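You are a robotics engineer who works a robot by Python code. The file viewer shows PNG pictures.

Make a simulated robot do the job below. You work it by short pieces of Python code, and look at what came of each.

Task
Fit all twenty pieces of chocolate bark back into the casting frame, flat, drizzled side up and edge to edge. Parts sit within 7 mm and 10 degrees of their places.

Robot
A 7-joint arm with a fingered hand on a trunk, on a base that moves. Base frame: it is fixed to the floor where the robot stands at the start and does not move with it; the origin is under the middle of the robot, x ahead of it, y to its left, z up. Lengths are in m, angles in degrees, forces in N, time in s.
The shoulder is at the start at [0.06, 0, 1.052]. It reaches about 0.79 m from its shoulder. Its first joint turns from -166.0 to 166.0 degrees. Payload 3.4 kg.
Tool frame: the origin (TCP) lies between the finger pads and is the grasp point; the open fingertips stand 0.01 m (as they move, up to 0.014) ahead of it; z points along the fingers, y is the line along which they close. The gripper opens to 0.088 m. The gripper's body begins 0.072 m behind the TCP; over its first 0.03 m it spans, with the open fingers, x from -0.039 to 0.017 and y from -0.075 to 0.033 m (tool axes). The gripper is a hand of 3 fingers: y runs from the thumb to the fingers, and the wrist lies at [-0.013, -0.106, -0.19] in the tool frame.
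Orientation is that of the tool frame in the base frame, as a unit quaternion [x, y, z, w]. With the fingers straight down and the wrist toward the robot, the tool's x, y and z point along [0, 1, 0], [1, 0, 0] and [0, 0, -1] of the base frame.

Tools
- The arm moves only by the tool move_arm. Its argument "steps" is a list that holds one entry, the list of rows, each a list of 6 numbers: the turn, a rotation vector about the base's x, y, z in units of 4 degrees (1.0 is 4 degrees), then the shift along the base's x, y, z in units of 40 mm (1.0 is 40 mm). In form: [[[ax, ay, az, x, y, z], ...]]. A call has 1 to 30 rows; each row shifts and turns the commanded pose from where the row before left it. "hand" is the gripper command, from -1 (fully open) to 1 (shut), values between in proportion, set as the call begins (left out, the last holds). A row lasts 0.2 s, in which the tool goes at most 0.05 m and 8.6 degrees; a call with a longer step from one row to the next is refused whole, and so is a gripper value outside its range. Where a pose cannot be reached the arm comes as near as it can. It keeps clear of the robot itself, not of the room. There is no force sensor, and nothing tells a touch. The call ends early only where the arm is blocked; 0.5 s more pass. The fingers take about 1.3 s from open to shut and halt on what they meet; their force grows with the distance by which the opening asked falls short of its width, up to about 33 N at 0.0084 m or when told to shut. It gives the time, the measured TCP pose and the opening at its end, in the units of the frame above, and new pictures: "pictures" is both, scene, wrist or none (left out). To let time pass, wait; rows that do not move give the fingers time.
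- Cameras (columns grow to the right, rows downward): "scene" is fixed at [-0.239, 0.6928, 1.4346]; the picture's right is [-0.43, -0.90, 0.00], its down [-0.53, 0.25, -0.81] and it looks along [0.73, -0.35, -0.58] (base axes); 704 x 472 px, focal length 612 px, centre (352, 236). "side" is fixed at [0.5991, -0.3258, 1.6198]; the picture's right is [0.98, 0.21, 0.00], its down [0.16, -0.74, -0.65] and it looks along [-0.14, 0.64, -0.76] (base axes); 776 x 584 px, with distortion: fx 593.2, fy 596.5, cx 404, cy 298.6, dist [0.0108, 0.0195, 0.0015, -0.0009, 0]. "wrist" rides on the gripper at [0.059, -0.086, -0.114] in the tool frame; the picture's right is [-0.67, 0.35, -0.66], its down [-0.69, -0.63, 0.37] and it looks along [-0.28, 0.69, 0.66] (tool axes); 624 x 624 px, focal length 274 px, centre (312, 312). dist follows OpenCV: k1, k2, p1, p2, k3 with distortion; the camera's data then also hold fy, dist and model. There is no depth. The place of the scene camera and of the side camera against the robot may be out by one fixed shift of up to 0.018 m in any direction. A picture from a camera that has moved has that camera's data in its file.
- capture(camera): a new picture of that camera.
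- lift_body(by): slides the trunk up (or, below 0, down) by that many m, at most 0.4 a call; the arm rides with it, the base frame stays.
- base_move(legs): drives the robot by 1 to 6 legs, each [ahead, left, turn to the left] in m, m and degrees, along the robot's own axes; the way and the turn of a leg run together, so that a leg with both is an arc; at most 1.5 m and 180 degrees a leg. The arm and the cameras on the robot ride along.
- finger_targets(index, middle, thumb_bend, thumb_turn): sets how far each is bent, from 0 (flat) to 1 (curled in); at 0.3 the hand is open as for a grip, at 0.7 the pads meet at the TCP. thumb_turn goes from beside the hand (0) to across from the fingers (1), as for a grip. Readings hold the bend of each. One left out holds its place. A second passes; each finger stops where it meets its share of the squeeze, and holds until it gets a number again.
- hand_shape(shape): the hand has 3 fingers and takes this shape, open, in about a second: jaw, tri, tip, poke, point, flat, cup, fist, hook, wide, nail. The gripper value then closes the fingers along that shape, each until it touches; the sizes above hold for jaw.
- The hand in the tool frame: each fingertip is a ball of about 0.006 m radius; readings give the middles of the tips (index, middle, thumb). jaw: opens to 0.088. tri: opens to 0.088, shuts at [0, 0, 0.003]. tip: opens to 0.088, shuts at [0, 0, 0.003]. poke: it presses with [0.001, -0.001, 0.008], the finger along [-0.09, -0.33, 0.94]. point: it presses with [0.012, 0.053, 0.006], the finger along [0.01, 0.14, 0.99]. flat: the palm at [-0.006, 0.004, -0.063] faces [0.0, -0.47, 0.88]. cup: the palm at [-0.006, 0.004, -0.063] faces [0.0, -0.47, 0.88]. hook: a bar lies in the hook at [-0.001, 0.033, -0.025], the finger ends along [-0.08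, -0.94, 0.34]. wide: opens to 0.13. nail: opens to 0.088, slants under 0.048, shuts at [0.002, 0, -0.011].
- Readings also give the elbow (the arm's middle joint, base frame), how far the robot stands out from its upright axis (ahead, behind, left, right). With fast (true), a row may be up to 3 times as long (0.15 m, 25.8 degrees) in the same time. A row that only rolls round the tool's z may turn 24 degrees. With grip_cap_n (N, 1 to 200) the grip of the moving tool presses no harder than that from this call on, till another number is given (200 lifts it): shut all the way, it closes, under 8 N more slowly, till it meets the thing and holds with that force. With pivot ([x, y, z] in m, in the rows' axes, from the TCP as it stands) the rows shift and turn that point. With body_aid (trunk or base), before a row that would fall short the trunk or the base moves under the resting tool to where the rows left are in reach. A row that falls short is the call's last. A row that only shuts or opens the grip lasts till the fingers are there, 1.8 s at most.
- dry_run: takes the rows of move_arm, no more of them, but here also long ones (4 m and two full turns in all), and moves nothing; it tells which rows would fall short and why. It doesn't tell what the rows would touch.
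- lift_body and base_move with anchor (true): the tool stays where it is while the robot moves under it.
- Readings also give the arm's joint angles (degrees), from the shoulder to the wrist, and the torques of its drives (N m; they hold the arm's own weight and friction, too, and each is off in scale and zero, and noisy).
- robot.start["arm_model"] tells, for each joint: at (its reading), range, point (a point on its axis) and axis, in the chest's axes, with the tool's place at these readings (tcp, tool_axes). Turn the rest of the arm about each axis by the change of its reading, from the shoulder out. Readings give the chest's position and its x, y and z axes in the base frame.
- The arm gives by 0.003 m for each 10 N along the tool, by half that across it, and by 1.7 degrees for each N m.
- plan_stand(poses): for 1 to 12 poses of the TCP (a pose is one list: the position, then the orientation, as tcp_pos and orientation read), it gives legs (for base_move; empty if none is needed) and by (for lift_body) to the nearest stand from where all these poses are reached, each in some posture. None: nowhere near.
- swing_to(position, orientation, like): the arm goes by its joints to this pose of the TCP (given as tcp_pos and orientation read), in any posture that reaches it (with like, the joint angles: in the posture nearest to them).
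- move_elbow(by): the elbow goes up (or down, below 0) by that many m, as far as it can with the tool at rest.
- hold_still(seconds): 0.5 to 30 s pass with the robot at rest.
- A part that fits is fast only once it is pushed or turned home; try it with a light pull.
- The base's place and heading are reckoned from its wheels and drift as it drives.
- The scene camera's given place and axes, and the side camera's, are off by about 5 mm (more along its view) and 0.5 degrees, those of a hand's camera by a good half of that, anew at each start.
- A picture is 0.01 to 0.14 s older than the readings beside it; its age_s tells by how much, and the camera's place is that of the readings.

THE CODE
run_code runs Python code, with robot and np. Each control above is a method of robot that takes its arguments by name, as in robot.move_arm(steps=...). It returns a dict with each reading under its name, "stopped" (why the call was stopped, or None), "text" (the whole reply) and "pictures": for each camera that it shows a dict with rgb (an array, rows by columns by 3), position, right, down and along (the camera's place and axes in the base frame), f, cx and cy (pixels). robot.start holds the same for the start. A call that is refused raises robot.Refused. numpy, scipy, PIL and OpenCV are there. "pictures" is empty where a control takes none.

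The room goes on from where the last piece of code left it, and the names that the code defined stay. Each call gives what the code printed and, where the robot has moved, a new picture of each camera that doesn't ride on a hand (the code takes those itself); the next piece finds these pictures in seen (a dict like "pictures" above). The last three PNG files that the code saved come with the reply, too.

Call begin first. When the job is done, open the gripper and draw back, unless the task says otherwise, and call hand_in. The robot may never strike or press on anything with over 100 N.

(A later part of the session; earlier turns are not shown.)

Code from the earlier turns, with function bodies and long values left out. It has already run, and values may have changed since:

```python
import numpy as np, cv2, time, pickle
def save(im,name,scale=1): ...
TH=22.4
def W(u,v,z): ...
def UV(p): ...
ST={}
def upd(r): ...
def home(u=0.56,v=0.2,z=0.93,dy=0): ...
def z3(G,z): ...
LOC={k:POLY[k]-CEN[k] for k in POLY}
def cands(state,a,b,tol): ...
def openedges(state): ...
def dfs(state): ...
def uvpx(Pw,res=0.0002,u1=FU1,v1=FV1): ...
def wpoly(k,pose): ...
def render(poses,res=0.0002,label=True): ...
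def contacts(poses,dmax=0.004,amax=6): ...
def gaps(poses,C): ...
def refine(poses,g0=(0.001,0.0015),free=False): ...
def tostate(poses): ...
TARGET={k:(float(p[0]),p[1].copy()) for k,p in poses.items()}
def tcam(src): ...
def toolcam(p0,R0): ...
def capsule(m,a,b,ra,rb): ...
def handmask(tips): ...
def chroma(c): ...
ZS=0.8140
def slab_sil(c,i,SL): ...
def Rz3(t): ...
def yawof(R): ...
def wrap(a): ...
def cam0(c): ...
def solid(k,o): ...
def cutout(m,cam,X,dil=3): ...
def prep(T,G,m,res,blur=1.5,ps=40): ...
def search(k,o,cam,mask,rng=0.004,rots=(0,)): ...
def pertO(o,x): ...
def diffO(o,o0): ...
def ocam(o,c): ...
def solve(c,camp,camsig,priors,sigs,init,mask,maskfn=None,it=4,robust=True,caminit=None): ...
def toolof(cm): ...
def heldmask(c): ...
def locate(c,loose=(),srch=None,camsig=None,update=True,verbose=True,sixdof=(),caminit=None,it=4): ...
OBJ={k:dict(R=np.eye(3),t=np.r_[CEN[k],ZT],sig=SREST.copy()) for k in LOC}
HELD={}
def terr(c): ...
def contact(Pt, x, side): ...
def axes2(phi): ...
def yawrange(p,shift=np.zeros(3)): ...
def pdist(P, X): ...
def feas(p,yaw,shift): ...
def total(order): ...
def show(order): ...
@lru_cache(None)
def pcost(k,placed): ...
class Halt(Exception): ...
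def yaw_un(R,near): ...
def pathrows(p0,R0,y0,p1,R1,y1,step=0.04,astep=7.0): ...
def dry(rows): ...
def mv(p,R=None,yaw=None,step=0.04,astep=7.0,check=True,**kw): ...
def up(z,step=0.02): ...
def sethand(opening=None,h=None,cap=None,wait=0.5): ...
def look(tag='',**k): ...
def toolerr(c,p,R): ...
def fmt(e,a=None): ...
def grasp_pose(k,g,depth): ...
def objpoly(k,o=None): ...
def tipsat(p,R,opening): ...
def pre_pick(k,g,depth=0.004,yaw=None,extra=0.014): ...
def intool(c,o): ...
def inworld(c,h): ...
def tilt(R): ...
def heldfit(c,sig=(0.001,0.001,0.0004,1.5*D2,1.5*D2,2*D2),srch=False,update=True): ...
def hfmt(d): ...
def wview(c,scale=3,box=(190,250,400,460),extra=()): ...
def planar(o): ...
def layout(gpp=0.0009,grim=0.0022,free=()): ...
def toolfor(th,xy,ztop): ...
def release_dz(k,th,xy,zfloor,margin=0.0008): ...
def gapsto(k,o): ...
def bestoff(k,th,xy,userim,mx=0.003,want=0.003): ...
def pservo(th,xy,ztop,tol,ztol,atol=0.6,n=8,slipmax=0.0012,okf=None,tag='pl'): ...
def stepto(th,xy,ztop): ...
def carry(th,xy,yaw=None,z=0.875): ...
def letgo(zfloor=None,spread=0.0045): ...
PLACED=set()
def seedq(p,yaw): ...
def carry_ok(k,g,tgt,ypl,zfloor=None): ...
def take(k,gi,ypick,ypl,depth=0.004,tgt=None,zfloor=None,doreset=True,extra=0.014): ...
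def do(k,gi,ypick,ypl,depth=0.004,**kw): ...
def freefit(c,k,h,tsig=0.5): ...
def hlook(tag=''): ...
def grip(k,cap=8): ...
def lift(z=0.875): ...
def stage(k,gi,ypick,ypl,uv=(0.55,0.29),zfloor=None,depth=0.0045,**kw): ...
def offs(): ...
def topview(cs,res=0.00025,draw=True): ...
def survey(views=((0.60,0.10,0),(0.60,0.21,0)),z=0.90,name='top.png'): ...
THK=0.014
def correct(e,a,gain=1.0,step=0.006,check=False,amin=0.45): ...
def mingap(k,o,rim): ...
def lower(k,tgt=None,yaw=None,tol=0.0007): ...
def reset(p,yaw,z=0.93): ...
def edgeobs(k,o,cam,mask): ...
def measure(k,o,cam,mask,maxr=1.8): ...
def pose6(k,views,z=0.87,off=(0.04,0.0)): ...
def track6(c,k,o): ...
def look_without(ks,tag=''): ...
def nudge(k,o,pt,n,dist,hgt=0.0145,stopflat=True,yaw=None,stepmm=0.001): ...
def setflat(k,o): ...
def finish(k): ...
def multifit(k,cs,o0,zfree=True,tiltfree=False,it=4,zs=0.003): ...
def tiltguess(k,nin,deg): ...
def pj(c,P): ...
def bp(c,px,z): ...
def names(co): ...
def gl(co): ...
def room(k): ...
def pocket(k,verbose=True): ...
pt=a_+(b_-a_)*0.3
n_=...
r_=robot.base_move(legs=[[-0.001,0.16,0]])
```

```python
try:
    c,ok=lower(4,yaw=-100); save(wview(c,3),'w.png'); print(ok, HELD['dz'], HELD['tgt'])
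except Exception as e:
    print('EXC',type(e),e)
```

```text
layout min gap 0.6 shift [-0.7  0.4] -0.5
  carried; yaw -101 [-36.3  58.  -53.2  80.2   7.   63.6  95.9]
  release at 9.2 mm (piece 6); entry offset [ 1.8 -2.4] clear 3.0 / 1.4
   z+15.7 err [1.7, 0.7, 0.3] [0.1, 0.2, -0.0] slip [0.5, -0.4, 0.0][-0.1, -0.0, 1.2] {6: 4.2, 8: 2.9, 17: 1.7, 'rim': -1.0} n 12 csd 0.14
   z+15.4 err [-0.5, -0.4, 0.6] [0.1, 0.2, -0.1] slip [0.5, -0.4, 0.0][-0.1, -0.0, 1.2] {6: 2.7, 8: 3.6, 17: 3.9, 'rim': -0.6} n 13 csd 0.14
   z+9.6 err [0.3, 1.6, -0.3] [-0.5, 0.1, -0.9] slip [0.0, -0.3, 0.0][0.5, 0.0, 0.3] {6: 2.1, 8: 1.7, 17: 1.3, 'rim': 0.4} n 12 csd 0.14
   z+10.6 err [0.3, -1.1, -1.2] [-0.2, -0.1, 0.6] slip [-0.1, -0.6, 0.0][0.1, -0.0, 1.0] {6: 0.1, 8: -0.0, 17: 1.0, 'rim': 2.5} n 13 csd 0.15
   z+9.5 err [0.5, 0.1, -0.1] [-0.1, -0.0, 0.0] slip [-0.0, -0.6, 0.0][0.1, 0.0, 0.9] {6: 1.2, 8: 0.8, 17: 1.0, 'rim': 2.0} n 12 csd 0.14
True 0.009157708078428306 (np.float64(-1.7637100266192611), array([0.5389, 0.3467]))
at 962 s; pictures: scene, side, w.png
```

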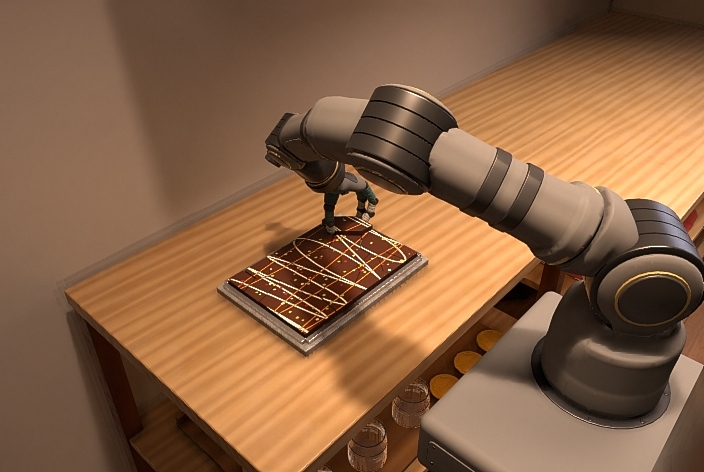

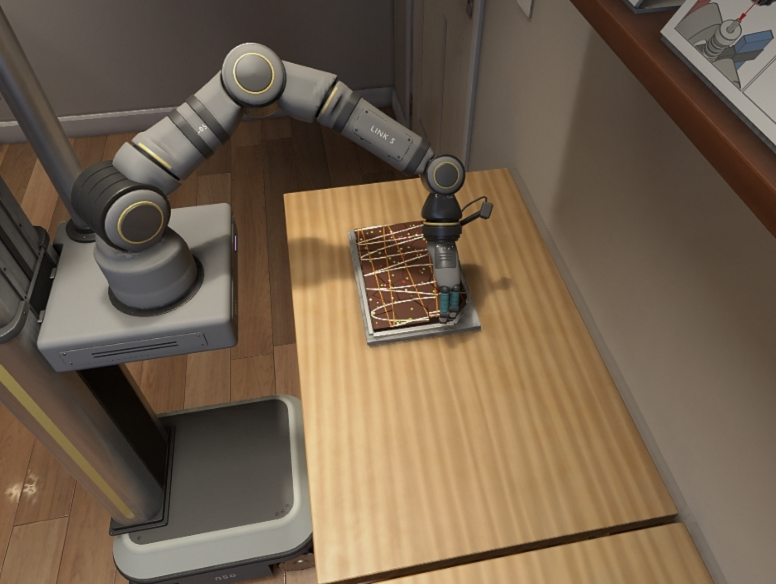

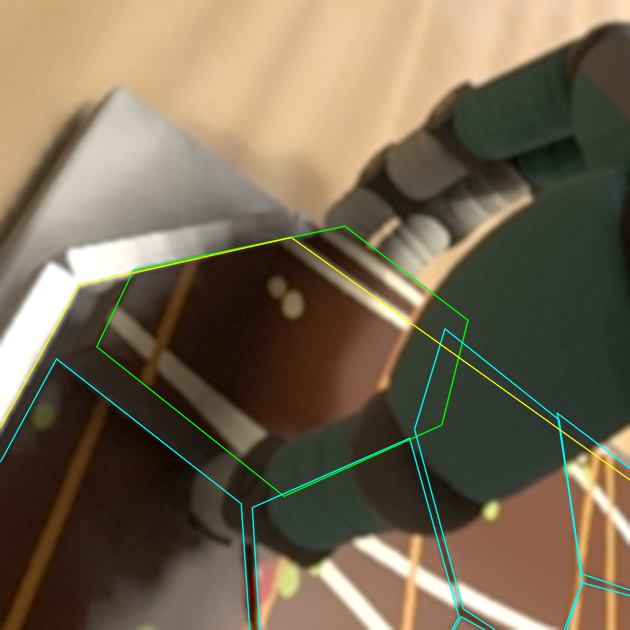

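```python
try:
    c1,c2=finish(4)
    save(wview(c2,3),'w.png')
except Exception as e:
    print('EXC',type(e),e)
```

```text
cam dev [-1.  -0.6  0.7] sd [0.13 0.14 0.15] objs {1: 9, 3: 10, 4: 16, 5: 6, 6: 12, 7: 9, 8: 6, 11: 7, 19: 12, 20: 11, 13: 9, 17: 4} moved {4: ([-0.0, 0.1, -0.2], 16)}
  released 4 shift [-0.3, -0.0, -9.5] -0.7 after lift [-0.4, 0.1, -9.5] -0.9 {6: 1.3, 8: 0.4, 17: 0.6, 'rim': 2.0} (16, 0.9173484702272081, 0.2408955558532977)
  shift in tool [-0.4  0. ] | off its place [-1.6, 0.4, 0.0] -1.4 | tilt 1.0 top 14.5
at 965 s; pictures: scene, side, w.png
```

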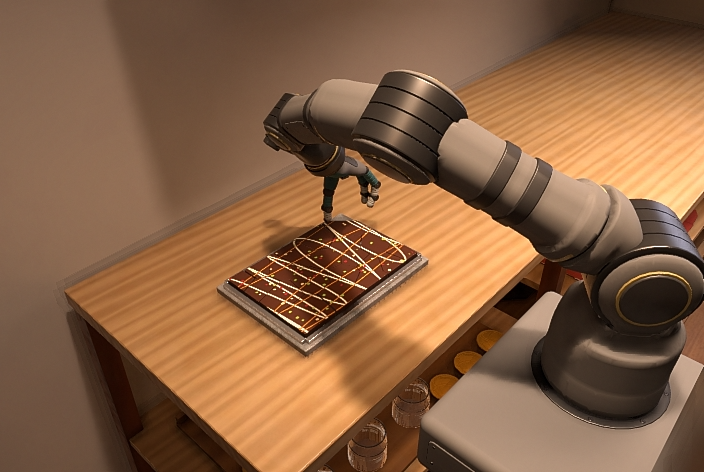

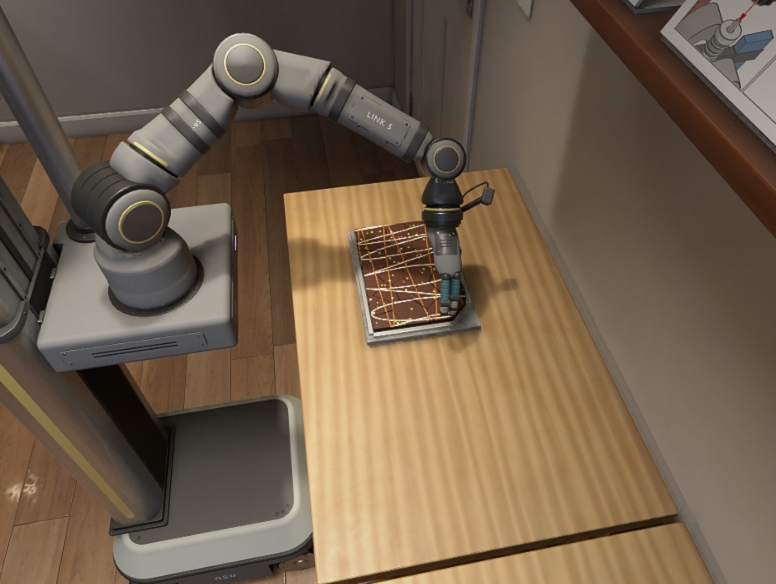

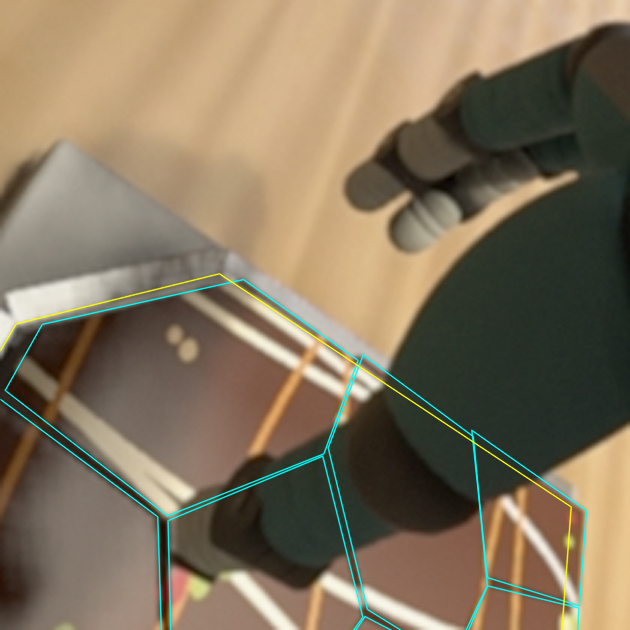

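```python
up(0.90)
sethand(h=-1)
CS=[]
for (u_,v_,dy_) in ((0.62,0.17,-70),(0.60,0.28,-70),(0.58,0.22,-20),(0.58,0.10,-20),(0.58,0.06,30),(0.58,0.17,30),(0.53,0.12,80),(0.53,0.23,80)):
    try:
        mv(W(u_,v_,0.90),yaw=TH+dy_)
        robot.hold_still(seconds=0.5)
        c=look(verbose=True); c['mask']=handmask(c['tips']); CS.append(c)
    except Exception as e:
        print('EXC',(u_,v_,dy_),e)
print(len(PLACED),sorted(PLACED))
```

```text
cam dev [-0.5  0.5  0.5] sd [0.15 0.12 0.1 ] objs {1: 9, 3: 16, 4: 17, 5: 6, 6: 13, 7: 3, 8: 9, 9: 1, 11: 10, 12: 13, 14: 18, 15: 2, 16: 5, 19: 10, 20: 11, 2: 7, 13: 9} moved {}
  cam dev [-0.  -0.1 -0. ] sd [0.16 0.14 0.14] objs {3: 16, 6: 11, 8: 4, 9: 6, 10: 6, 12: 13, 14: 11, 15: 10, 16: 13, 18: 25, 19: 12, 2: 10, 13: 2} moved {}
  cam dev [-1.2  1.8 -0.3] sd [0.12 0.12 0.08] objs {1: 9, 3: 16, 5: 11, 6: 13, 8: 2, 9: 6, 10: 6, 11: 7, 12: 13, 14: 19, 15: 10, 16: 16, 18: 20, 19: 12, 20: 11, 2: 14, 13: 9, 17: 12} moved {}
  cam dev [-1.2  0.4  0.1] sd [0.13 0.14 0.1 ] objs {1: 9, 3: 16, 4: 17, 5: 10, 6: 13, 7: 9, 8: 14, 11: 6, 12: 8, 14: 3, 19: 12, 20: 11, 13: 6, 17: 15} moved {}
  cam dev [-0.1 -0.4 -0.7] sd [0.13 0.08 0.13] objs {1: 9, 3: 16, 4: 17, 5: 11, 6: 13, 7: 9, 8: 14, 9: 4, 11: 10, 12: 13, 14: 19, 15: 10, 16: 16, 18: 23, 19: 12, 20: 11, 2: 14, 13: 9, 17: 15} moved {}
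  cam dev [-0.5  1.1  0.3] sd [0.11 0.1  0.08] objs {1: 9, 3: 16, 4: 7, 5: 11, 6: 11, 7: 9, 8: 8, 9: 6, 10: 6, 11: 10, 12: 13, 14: 19, 15: 10, 16: 16, 18: 27, 19: 12, 20: 11, 2: 14, 13: 9, 17: 14} moved {}
  cam dev [0.1 1.3 0.3] sd [0.18 0.14 0.2 ] objs {1: 9, 4: 14, 5: 11, 6: 2, 7: 9, 8: 3, 11: 10, 14: 5, 18: 1, 19: 9, 20: 11, 2: 14, 13: 9, 17: 5} moved {}
  cam dev [-0.1  1.6 -0.8] sd [0.12 0.13 0.11] objs {1: 9, 3: 13, 4: 7, 5: 4, 6: 13, 7: 9, 8: 14, 11: 7, 12: 2, 14: 12, 15: 1, 16: 13, 18: 27, 19: 6, 20: 11, 2: 14, 13: 9, 17: 7} moved {}
20 [1, 2, 3, 4, 5, 6, 7, 8, 9, 10, 11, 12, 13, 14, 15, 16, 17, 18, 19, 20]
at 985 s; pictures: scene, side
```

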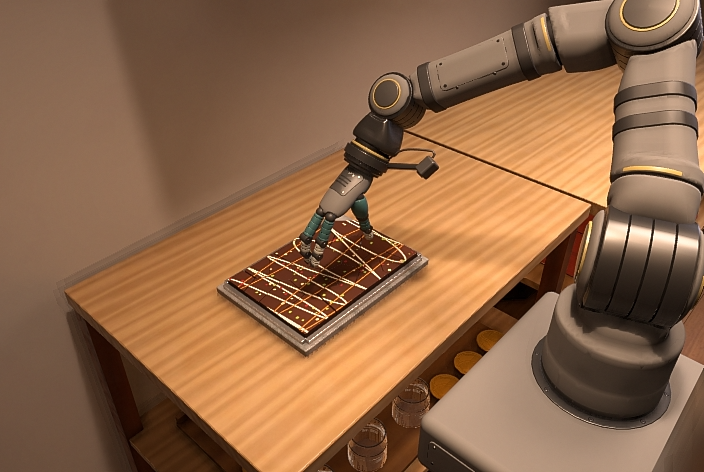

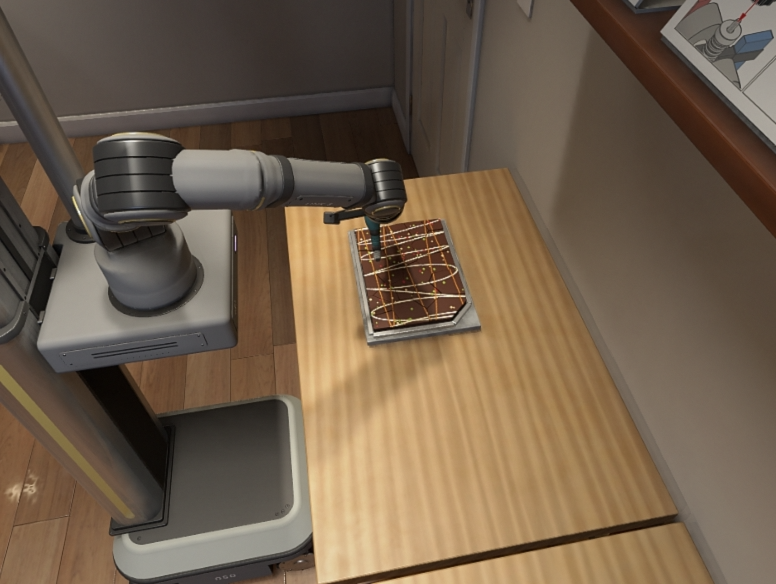

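```python
for k_ in range(1,21):
    try:
        res=multifit(k_,CS,dict(OBJ[k_]),True,True)
        o=res[0] if isinstance(res,tuple) else res
        X=z3(LOC[k_],-THK)@o['R'].T+o['t']
        d_=o['t'][:2]-TARGET[k_][1]
        print(k_,'off mm',fmt(np.r_[d_,0]),'rot %.1f'%wrap(np.degrees(np.arctan2(o['R'][1,0],o['R'][0,0])-TARGET[k_][0])),'tilt %.1f'%tilt(o['R']),'top %.1f'%((o['t'][2]-ZS)*1000),'bottom %.1f..%.1f'%((X[:,2].min()-ZS)*1000,(X[:,2].max()-ZS)*1000), [ (np.round(x,2) if np.isscalar(x) else type(x).__name__) for x in (res[1:] if isinstance(res,tuple) else [])])
    except Exception as e:
        print(k_,'EXC',e)
im=topview([CS[5],CS[2],CS[4],CS[3]],draw=False); save(im,'top.png')
```

```text
1 off mm [-0.0, -0.1, 0.0] rot 0.2 tilt 0.1 top 14.0 bottom -0.1..0.0 [np.int64(7), np.float64(0.4)]
2 off mm [0.5, -1.2, 0.0] rot 0.1 tilt 0.1 top 14.0 bottom -0.0..0.1 [np.int64(7), np.float64(0.36)]
3 off mm [-0.6, -1.0, 0.0] rot -0.2 tilt 0.1 top 14.0 bottom -0.1..0.0 [np.int64(7), np.float64(0.38)]
4 off mm [-1.5, 0.4, 0.0] rot -1.5 tilt 0.1 top 13.9 bottom -0.1..-0.0 [np.int64(6), np.float64(0.3)]
5 off mm [-0.0, 0.3, 0.0] rot -1.2 tilt 0.5 top 13.9 bottom -0.3..0.1 [np.int64(7), np.float64(0.33)]
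6 off mm [1.0, 0.2, 0.0] rot -0.3 tilt 0.1 top 13.9 bottom -0.1..-0.0 [np.int64(8), np.float64(0.41)]
7 off mm [-0.3, 0.5, 0.0] rot 0.6 tilt 1.2 top 14.0 bottom -0.5..0.5 [np.int64(6), np.float64(0.35)]
8 off mm [-0.3, 0.6, 0.0] rot -1.5 tilt 0.2 top 14.0 bottom -0.1..0.1 [np.int64(8), np.float64(0.58)]
9 off mm [-0.7, -1.2, 0.0] rot 0.5 tilt 0.6 top 14.1 bottom -0.1..0.3 [np.int64(4), np.float64(0.71)]
10 off mm [0.5, 0.2, 0.0] rot 0.3 tilt 0.2 top 14.1 bottom 0.0..0.2 [np.int64(3), np.float64(0.25)]
11 off mm [0.6, -0.2, 0.0] rot 0.4 tilt 0.2 top 14.0 bottom -0.1..0.1 [np.int64(7), np.float64(0.24)]
12 off mm [-0.4, -0.3, 0.0] rot 0.1 tilt 0.2 top 13.9 bottom -0.1..0.0 [np.int64(7), np.float64(0.47)]
13 off mm [0.6, -0.3, 0.0] rot -0.6 tilt 0.1 top 14.0 bottom -0.0..0.0 [np.int64(8), np.float64(0.24)]
14 off mm [0.2, 0.2, 0.0] rot 0.3 tilt 0.1 top 14.0 bottom -0.0..0.1 [np.int64(8), np.float64(0.44)]
15 off mm [0.1, 0.9, 0.0] rot 0.0 tilt 0.4 top 14.1 bottom -0.1..0.3 [np.int64(5), np.float64(0.39)]
16 off mm [0.2, 0.2, 0.0] rot -0.2 tilt 0.1 top 14.0 bottom -0.1..0.1 [np.int64(6), np.float64(0.25)]
17 off mm [-1.0, 0.2, 0.0] rot -2.0 tilt 0.5 top 14.1 bottom -0.1..0.4 [np.int64(6), np.float64(0.78)]
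18 off mm [0.4, 0.6, 0.0] rot -0.3 tilt 0.2 top 14.0 bottom -0.2..0.1 [np.int64(6), np.float64(0.43)]
19 off mm [-0.2, -0.1, 0.0] rot -0.2 tilt 0.2 top 14.0 bottom -0.1..0.1 [np.int64(8), np.float64(0.32)]
20 off mm [-0.1, 0.6, 0.0] rot 0.6 tilt 0.2 top 13.9 bottom -0.1..0.0 [np.int64(7), np.float64(0.57)]
at 985 s; pictures: top.png
```

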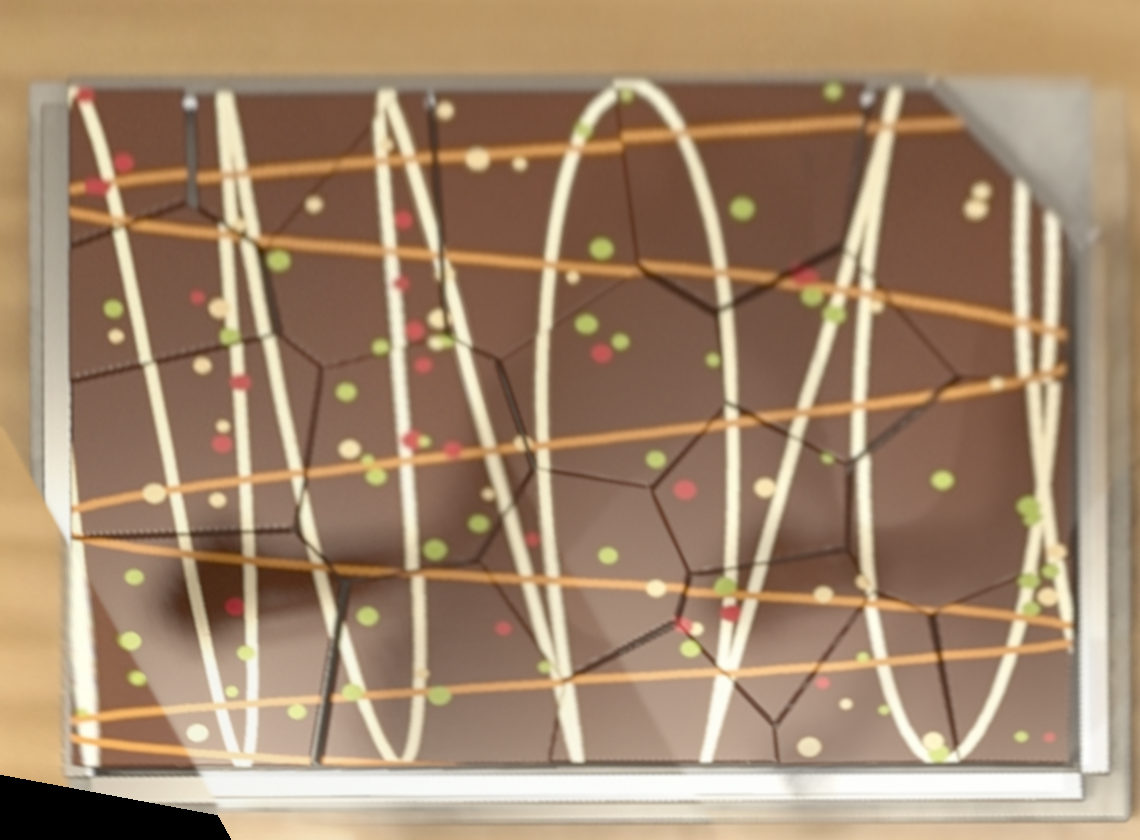

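```python
mv(W(0.53,0.20,0.97),yaw=TH+30)
mv(W(0.46,0.20,1.03),yaw=TH+10)
r_=robot.hold_still(seconds=2.0); print(r_['tcp_pos'],r_['opening'],r_['stopped'])
```

```text
[0.3494, 0.3598, 1.0307] 0.0845 None
at 990 s; pictures: scene, side
```

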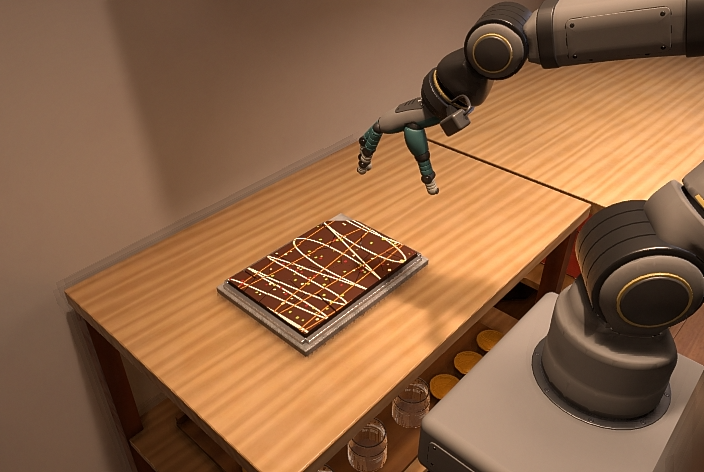

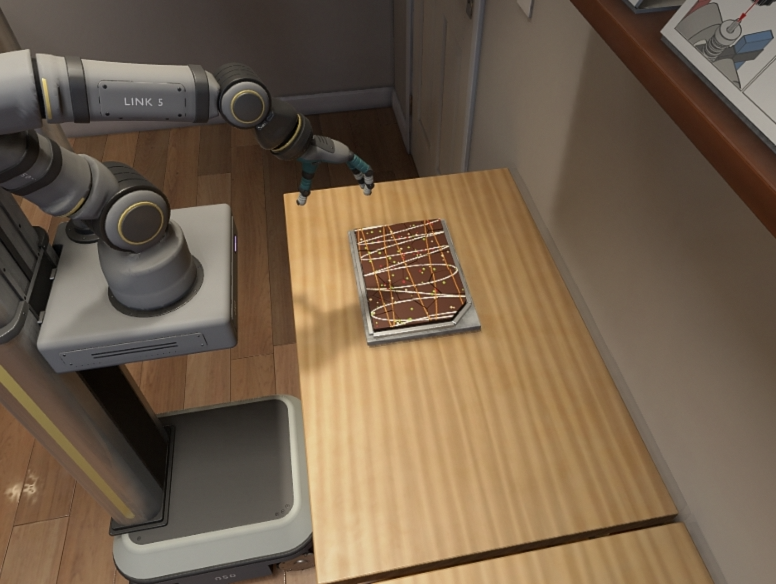

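Request:
hand_in()

```text
Handed in.
```

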